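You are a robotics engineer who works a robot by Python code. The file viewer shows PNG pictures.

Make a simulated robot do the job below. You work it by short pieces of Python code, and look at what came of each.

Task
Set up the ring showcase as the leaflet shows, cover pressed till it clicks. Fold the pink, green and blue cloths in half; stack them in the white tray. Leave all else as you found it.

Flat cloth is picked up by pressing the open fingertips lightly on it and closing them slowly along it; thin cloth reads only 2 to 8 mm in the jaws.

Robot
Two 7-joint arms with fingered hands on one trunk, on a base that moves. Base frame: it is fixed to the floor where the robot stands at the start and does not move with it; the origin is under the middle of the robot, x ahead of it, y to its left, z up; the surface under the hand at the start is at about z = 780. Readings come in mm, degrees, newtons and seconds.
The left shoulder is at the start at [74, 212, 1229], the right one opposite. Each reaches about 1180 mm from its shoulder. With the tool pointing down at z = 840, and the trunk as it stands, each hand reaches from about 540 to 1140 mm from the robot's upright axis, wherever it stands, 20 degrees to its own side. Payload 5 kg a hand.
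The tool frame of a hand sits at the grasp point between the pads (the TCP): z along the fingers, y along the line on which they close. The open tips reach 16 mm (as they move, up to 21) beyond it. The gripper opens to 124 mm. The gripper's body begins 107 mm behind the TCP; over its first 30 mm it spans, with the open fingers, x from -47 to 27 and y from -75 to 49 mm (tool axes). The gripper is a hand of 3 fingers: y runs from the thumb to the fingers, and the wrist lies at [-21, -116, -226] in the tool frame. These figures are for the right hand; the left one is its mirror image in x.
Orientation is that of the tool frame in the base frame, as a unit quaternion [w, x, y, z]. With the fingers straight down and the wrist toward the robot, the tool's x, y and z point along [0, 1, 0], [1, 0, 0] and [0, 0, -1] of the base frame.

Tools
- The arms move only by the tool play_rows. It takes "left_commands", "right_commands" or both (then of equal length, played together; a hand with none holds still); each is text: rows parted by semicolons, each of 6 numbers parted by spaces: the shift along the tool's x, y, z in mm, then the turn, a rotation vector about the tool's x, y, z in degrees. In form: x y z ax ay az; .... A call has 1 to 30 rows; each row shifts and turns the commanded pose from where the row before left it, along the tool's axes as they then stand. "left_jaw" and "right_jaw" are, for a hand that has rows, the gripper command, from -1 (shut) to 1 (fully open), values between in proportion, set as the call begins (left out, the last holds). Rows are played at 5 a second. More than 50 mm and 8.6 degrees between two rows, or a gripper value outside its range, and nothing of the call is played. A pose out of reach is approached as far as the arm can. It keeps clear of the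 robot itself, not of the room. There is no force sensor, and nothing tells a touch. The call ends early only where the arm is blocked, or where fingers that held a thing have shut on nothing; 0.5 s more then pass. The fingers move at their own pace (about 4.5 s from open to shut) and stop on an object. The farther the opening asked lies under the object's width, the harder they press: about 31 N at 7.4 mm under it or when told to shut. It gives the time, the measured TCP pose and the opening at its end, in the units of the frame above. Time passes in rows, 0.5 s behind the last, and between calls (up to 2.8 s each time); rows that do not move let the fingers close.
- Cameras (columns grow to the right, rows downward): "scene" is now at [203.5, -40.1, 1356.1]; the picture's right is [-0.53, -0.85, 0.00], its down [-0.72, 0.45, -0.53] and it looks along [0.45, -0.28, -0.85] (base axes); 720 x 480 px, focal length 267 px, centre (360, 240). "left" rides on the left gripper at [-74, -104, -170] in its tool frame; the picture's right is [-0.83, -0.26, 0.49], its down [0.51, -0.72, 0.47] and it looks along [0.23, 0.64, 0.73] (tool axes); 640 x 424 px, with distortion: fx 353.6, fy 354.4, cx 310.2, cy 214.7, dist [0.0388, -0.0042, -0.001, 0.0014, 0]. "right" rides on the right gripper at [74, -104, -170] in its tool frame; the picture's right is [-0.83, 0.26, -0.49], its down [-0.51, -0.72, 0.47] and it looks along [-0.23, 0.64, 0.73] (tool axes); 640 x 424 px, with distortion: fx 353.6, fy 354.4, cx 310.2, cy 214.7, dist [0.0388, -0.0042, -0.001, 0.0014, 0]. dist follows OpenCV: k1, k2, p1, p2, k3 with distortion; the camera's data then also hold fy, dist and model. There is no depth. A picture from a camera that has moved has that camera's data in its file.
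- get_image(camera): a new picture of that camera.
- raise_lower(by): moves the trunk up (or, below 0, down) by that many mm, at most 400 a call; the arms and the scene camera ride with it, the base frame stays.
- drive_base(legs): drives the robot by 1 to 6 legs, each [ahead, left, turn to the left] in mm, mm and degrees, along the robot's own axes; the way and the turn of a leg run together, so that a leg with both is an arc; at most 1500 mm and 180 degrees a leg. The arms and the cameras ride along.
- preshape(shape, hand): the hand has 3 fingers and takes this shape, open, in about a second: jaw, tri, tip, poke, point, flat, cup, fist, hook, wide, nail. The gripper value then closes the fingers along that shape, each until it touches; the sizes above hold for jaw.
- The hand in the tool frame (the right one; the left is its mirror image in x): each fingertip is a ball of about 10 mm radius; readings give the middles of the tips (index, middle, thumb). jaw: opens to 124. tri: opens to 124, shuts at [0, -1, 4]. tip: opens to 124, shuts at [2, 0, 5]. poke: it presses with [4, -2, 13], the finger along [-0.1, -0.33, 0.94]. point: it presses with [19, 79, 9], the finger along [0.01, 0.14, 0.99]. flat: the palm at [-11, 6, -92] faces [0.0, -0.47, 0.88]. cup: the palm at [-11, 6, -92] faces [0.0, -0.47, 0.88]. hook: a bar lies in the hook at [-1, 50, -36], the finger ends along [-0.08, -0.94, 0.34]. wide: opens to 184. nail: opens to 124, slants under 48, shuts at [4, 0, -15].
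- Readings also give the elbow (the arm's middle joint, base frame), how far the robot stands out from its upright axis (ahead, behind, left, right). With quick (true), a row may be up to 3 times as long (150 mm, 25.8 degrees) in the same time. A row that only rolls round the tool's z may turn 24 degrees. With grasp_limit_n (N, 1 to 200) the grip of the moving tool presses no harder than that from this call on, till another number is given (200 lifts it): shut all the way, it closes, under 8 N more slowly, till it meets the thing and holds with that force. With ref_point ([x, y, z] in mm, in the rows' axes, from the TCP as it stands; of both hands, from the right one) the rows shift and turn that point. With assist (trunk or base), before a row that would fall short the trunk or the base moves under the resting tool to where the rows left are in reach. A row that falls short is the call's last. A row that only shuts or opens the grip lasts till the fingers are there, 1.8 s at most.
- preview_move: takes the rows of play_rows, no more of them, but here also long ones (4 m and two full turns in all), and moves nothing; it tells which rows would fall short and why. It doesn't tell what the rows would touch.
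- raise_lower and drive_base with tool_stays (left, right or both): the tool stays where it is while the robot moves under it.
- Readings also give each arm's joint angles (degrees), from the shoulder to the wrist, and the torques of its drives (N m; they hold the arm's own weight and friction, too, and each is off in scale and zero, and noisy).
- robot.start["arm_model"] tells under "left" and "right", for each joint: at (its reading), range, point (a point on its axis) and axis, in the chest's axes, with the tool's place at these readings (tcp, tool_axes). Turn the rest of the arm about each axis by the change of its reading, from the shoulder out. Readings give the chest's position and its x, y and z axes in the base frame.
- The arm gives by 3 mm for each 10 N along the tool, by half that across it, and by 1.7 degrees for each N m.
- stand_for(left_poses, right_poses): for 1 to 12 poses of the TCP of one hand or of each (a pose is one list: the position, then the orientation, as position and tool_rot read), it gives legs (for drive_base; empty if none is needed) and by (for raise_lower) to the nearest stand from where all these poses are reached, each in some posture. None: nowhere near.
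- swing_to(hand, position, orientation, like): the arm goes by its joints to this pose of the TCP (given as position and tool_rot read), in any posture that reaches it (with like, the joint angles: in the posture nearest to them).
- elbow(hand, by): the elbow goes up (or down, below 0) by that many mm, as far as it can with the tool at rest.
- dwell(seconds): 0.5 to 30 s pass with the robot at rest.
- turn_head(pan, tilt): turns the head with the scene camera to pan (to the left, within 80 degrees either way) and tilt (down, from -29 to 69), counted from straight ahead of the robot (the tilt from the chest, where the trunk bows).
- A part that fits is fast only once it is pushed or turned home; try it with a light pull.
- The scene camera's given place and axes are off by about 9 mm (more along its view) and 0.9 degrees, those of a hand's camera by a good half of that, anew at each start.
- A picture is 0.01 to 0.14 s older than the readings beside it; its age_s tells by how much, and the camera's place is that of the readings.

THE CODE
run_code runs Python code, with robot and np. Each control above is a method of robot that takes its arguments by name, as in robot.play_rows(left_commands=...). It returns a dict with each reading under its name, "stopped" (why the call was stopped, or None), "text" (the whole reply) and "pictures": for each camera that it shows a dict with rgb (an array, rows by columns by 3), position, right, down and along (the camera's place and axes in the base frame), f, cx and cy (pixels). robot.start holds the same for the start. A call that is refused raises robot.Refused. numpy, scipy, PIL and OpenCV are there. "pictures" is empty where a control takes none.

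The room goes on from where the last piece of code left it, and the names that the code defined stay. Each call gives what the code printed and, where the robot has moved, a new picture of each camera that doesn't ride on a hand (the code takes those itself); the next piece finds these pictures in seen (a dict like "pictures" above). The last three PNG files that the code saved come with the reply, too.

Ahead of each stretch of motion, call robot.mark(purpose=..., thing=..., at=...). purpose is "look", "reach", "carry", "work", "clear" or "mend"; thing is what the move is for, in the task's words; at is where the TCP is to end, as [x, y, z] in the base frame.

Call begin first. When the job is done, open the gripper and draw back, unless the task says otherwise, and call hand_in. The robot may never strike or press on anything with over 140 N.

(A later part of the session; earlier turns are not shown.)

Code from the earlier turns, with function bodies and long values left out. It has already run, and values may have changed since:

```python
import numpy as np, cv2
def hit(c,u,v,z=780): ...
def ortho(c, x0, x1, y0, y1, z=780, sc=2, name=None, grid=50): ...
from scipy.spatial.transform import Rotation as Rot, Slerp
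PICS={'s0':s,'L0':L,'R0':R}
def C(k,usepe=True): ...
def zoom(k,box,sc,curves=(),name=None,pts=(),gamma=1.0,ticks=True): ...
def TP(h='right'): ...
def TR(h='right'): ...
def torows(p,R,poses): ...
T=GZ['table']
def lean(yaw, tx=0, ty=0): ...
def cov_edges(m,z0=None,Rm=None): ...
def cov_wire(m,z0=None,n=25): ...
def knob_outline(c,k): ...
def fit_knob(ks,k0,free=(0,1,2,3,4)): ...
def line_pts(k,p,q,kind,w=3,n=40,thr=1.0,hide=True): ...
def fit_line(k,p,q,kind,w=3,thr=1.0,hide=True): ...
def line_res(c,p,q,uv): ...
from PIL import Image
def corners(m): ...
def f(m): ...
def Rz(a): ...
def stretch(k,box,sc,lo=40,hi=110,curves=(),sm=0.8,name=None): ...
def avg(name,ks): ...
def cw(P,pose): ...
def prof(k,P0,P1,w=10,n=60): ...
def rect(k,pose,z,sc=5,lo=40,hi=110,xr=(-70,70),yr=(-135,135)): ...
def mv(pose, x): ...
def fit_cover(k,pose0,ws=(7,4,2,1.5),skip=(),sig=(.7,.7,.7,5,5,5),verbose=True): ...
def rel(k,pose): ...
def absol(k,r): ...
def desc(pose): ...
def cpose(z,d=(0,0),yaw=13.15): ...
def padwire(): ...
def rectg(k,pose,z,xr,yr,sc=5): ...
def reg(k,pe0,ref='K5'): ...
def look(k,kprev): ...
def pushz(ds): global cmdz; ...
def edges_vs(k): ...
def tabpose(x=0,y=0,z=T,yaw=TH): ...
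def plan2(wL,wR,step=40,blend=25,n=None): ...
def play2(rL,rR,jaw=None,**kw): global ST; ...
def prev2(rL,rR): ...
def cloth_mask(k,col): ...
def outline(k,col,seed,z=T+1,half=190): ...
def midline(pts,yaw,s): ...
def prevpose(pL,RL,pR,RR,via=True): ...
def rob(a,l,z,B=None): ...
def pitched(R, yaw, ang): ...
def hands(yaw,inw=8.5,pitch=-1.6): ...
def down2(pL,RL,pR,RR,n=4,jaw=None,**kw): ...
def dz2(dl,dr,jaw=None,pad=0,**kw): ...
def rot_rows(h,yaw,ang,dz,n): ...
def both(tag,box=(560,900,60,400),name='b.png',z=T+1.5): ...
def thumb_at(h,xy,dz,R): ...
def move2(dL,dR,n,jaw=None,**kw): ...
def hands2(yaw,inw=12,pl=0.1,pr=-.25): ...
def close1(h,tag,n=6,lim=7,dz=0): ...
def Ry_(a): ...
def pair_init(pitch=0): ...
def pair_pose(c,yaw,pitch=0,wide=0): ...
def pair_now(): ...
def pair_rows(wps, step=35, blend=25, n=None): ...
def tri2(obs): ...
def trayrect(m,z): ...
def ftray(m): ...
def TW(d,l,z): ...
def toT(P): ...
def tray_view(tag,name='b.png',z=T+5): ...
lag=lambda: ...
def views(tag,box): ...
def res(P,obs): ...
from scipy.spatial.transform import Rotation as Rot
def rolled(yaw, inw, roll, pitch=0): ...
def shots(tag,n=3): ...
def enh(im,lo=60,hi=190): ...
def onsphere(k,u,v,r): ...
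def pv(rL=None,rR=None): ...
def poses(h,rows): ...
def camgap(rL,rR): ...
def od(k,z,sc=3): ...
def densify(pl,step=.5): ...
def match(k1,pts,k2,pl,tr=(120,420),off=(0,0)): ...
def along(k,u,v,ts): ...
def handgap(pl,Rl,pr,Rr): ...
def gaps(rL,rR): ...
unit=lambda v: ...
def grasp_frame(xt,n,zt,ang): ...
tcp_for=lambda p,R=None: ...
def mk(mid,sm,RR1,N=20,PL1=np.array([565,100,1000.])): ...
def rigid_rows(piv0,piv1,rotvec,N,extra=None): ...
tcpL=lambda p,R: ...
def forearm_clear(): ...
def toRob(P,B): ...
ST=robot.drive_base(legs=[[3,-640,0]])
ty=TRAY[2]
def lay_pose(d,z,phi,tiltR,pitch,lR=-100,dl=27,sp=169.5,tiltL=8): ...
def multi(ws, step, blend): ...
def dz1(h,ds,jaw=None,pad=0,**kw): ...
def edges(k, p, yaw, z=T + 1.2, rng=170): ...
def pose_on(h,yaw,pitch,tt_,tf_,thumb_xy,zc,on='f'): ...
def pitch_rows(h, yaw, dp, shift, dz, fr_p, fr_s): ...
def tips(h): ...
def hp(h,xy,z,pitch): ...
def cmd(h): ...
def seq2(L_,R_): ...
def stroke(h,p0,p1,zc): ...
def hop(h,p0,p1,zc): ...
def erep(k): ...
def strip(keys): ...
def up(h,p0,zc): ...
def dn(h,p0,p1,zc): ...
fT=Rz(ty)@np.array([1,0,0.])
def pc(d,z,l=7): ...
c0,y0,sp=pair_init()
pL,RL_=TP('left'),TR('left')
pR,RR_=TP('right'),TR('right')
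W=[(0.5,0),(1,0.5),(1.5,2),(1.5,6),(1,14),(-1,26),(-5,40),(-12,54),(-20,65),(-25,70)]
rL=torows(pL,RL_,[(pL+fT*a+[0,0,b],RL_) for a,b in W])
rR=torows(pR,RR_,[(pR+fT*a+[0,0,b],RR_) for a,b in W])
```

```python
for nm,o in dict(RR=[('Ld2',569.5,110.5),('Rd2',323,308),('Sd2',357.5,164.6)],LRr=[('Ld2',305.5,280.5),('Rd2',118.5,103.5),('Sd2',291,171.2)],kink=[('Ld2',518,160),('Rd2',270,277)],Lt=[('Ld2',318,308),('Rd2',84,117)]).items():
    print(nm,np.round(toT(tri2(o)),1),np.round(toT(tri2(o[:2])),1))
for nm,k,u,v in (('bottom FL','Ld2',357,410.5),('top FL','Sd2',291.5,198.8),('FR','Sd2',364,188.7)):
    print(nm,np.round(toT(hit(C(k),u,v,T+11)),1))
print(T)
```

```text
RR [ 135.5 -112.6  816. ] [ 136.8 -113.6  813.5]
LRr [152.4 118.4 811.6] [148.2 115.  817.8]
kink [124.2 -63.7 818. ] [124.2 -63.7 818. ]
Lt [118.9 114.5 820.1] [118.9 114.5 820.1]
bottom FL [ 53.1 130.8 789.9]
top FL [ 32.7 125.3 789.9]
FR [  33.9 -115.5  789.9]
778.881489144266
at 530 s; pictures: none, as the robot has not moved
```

```python
robot.mark(purpose='work',thing='blue cloth',at=[float(v) for v in TW(103,-93,812)])
pL,RL_=TP('left'),TR('left');pR,RR_=TP('right'),TR('right')
def pat(h,p0,R0,d,l,yaw,zl):
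    R1=lean(yaw,0,5);sl=Slerp([0,1],Rot.from_matrix([R0,R1]));q=TW(d,l,0)
    W=[(.15,880),(.45,868),(.8,852),(1,838),(1,827),(1,819),(1,zl+2.5),(1,zl),(1,zl),(1,zl),(1,zl+3),(1,zl+11),(1,838),(1,858),(1,876),(1,886)]
    ps=[(np.r_[(p0+(q-p0)*f)[:2],z],sl(f).as_matrix()) for f,z in W]
    for i,s in zip((-3,-2,-1),(3,10,18)): ps[i]=(ps[i][0]-fT*s,ps[i][1])
    print(h,np.round([toT(ps[7][0]+R1@np.array(t)) for t in ST[h+'_fingertips']],0).tolist())
    return torows(p0,R0,ps)
rL=pat('left',pL,RL_,97,96,2.8,811.5);rR=pat('right',pR,RR_,103,-93,25.3,811)
print(pv(rL,rR)[0],min(gaps(rL,rR)))
play2(rL,rR,None)
tray_view('d3',z=T+18)
```

```text
left [[126.0, 84.0, 804.0], [131.0, 107.0, 804.0], [64.0, 100.0, 811.0]]
right [[130.0, -78.0, 804.0], [137.0, -100.0, 803.0], [71.0, -102.0, 811.0]]
every row is in reach 31
left t 533.7 p [ 897.4 -430.2  886.9] yaw 2.7 z-axis [-0.086, -0.001, -0.996] gap 44.2 [[-8.1, 31.1, 5.0], [15.4, 33.0, 4.9], [-0.6, -33.3, 3.1]] q [118.4, 19.7, -105.3, 64.3, 74.2, -51.4, 44.7] tau [48.09, -0.71, 20.49, -7.28, -0.32, 1.54, 0.56] stopped None
right t 533.7 p [ 937.3 -614.2  886.1] yaw 25.5 z-axis [-0.073, -0.037, -0.997] gap 43.1 [[7.8, 30.5, 4.8], [-15.5, 31.2, 5.2], [0.0, -33.2, 2.8]] q [115.6, 30.8, -99.7, 67.1, 76.4, -50.0, 30.0] tau [49.18, -0.52, 19.94, -0.47, -0.47, 1.03, 0.29] stopped None
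at 534 s; pictures: scene, b.png, a.png
```

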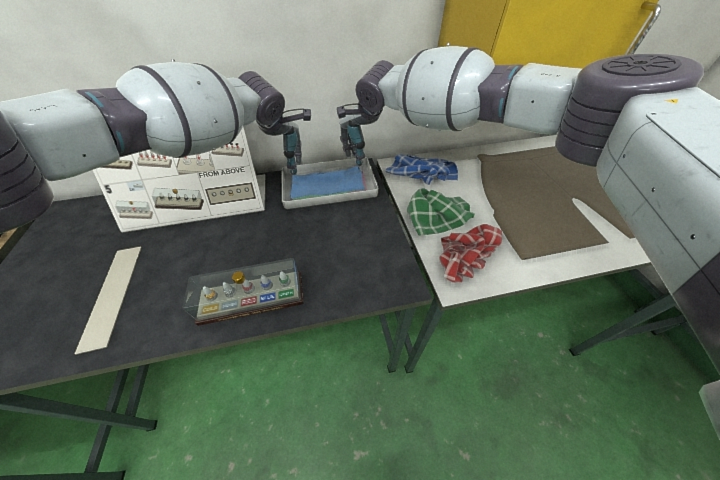

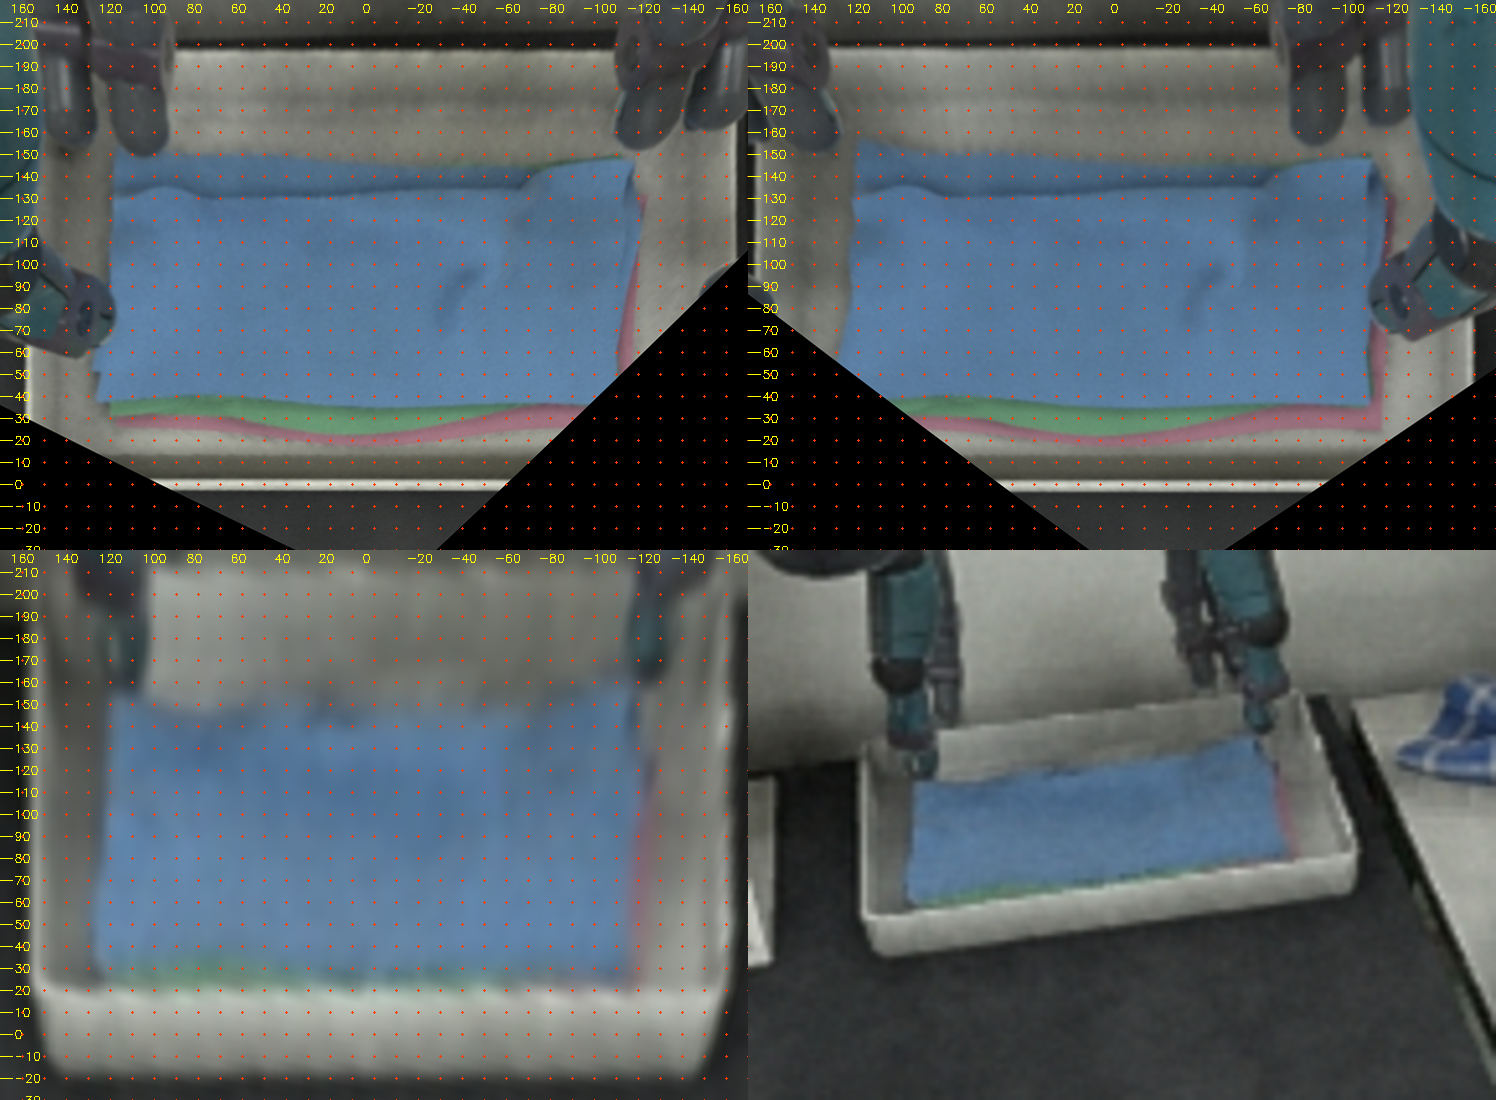

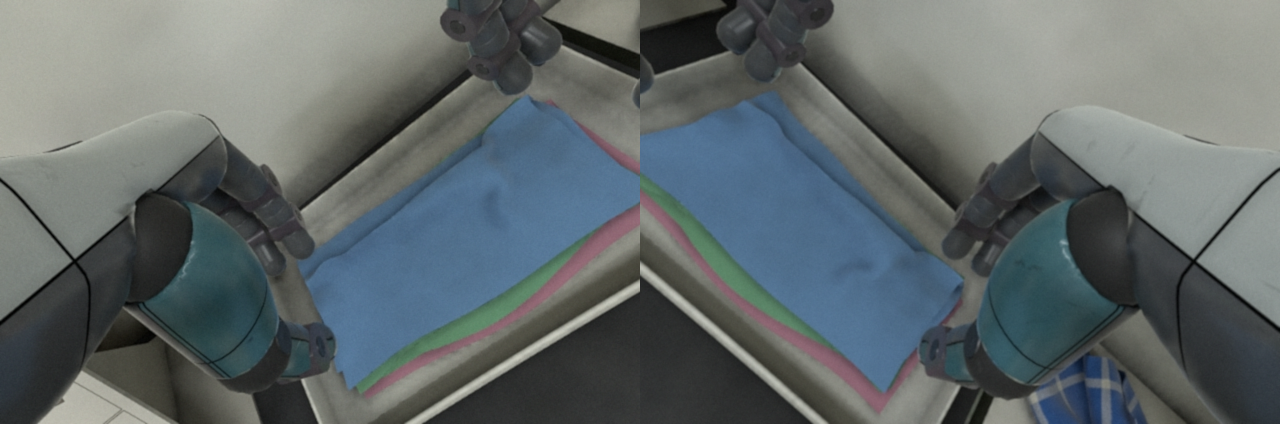

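```python
pL,RL_=TP('left'),TR('left');pR,RR_=TP('right'),TR('right')
ws=[((TW(10,98,925),RL_),(TW(12,-98,925),RR_)),((TW(-150,118,975),lean(2.8,0,0)),(TW(-150,-128,975),lean(22,0,0)))]
robot.mark(purpose='clear',thing='blue cloth',at=[float(v) for v in TW(-150,-128,975)])
rL,rR=multi(ws,36,35);print(len(rL),pv(rL,rR)[0],min(gaps(rL,rR)))
play2(rL,rR,110)
shots('e0',4)
Image.fromarray(np.hstack([PICS['Le0']['rgb'],PICS['Re0']['rgb']]).astype(np.uint8)).save('a.png')
Image.fromarray(zoom('Se0',(170,245,320,335),9)).save('b.png')
print(ST['left_finger_gap'],ST['right_finger_gap'])
```

```text
10 every row is in reach 31
left t 536.1 p [ 668.5 -447.7  975.4] yaw 3.0 z-axis [0.0, 0.0, -1.0] gap 109.8 [[-8.5, 65.7, 4.8], [16.5, 63.5, 5.2], [-0.4, -65.2, 3.2]] q [129.5, 41.1, -107.2, 114.1, 57.5, -63.6, 74.7] tau [35.79, -3.93, 21.71, -7.39, -1.03, 0.81, 0.62] stopped None
right t 536.1 p [ 712.6 -689.8  975.5] yaw 22.0 z-axis [-0.002, 0.001, -1.0] gap 110.6 [[9.2, 65.4, 4.9], [-16.5, 64.4, 4.9], [0.6, -65.8, 4.6]] q [124.3, 55.9, -100.8, 116.9, 58.7, -61.9, 60.7] tau [35.13, -1.94, 21.87, 0.27, -1.06, 0.7, 0.33] stopped None
109.8 110.6
at 536 s; pictures: scene, a.png, b.png
```

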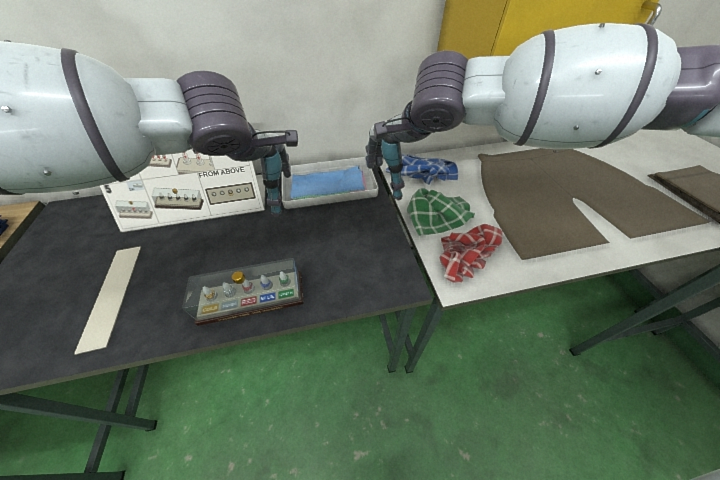

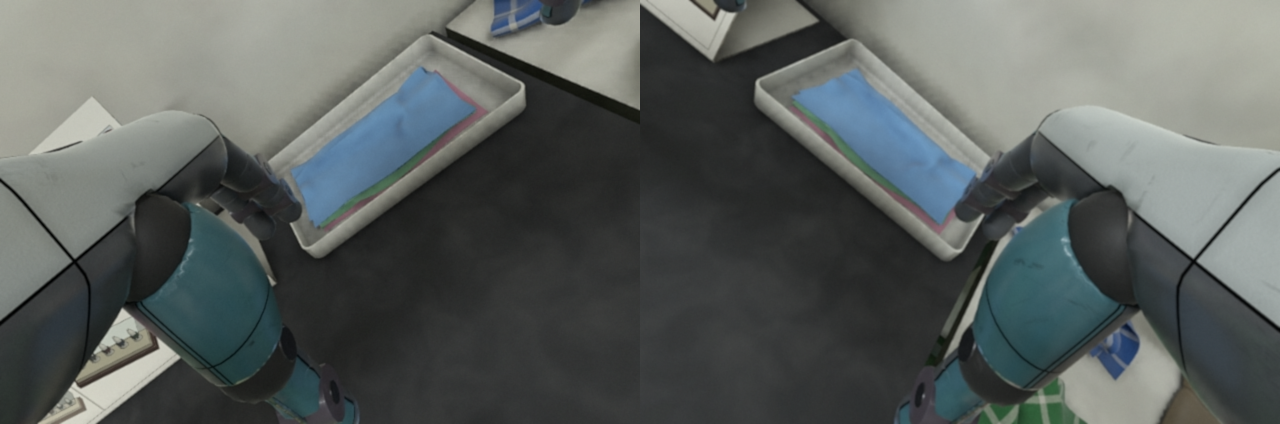

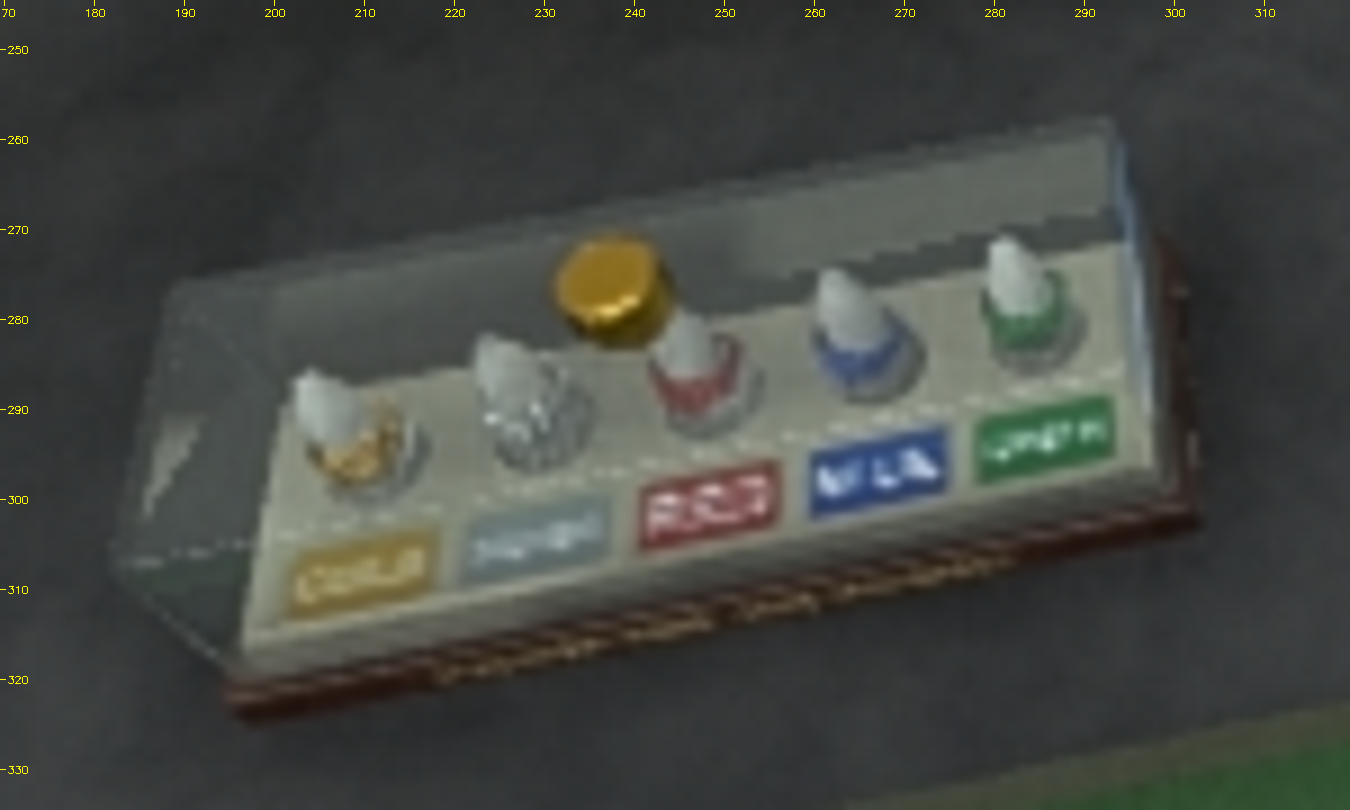

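```python
a=ortho(C('Ss'),380,1080,-1100,0,z=T+2,sc=1.0,grid=0);b=ortho(C('Se0'),380,1080,-1100,0,z=T+2,sc=1.0,grid=0)
Image.fromarray(np.vstack([a,b])).save('a.png')
Image.fromarray(np.hstack([zoom('Le0',(260,25,540,265),2.8),zoom('Re0',(105,25,385,265),2.8)])).save('b.png')
```

```text
at 536 s; pictures: a.png, b.png
```

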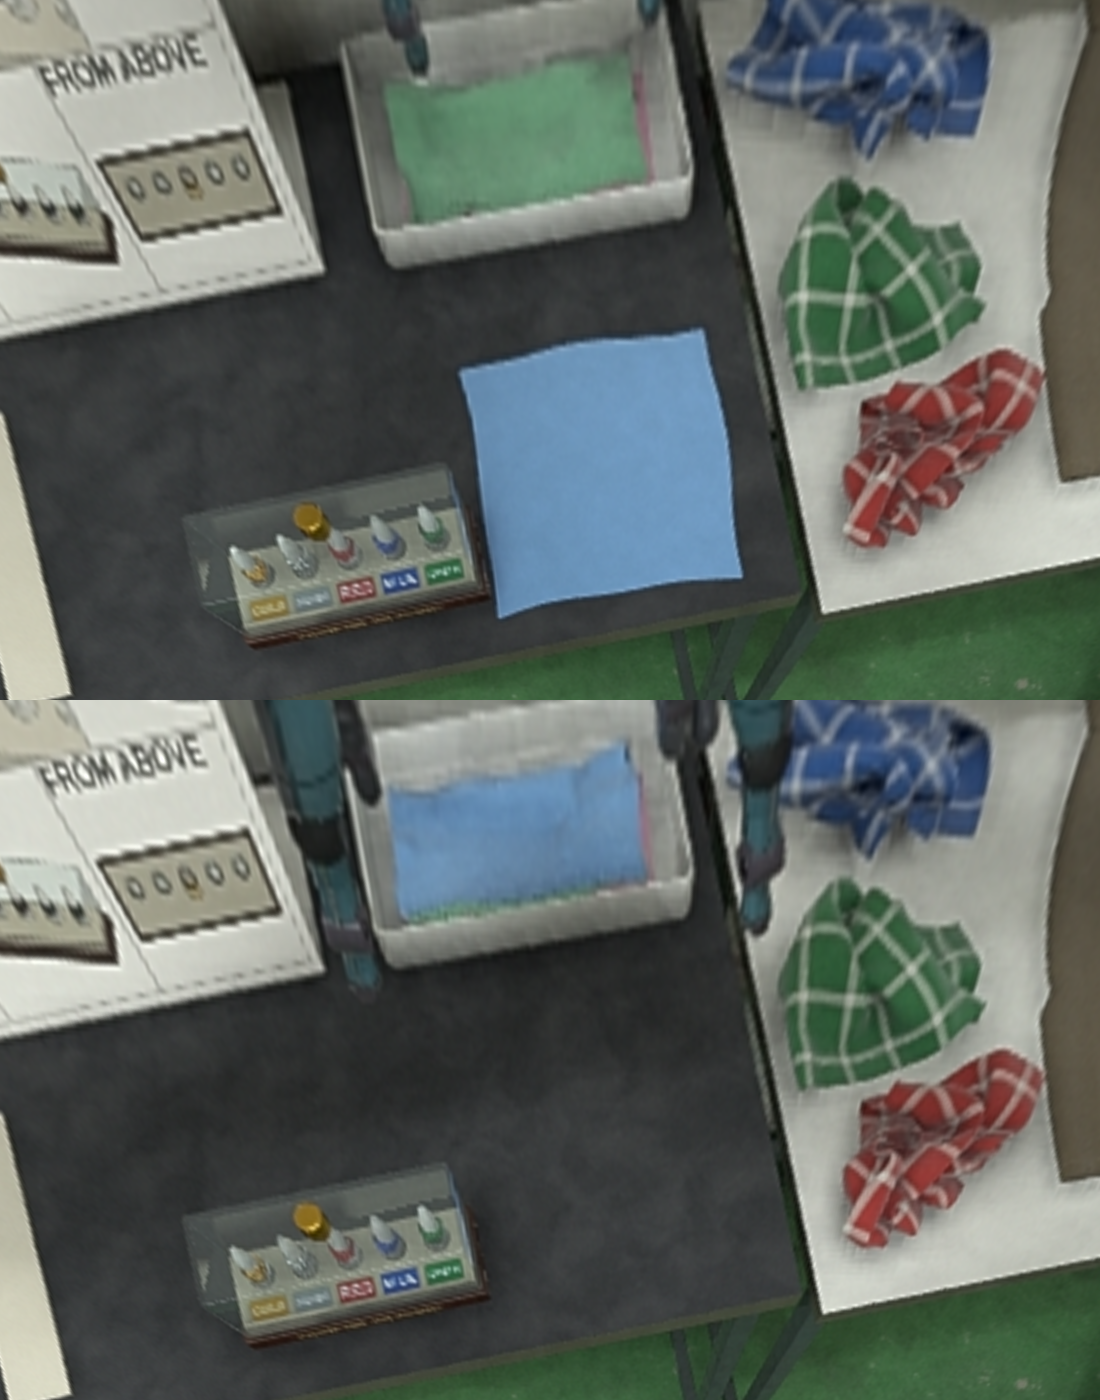

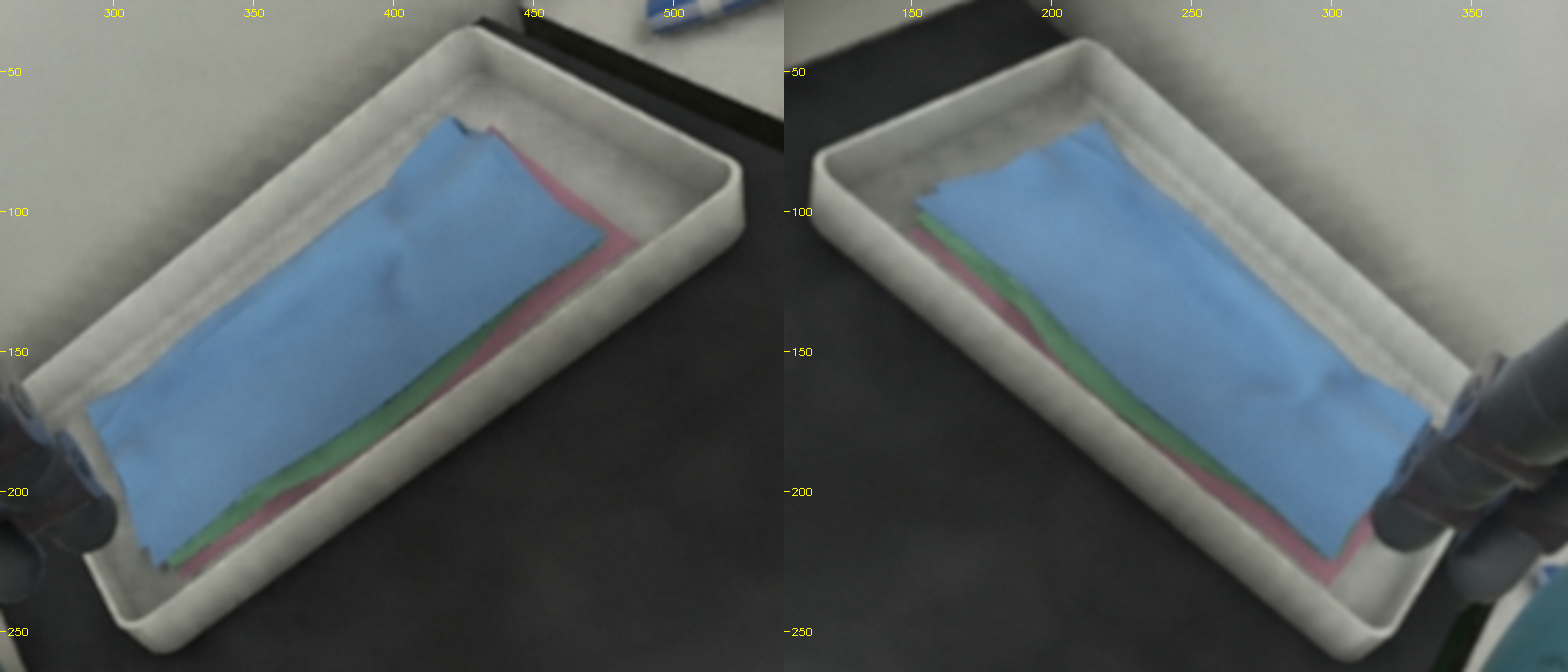

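Request:
hand_in()

```text
Handed in.
```

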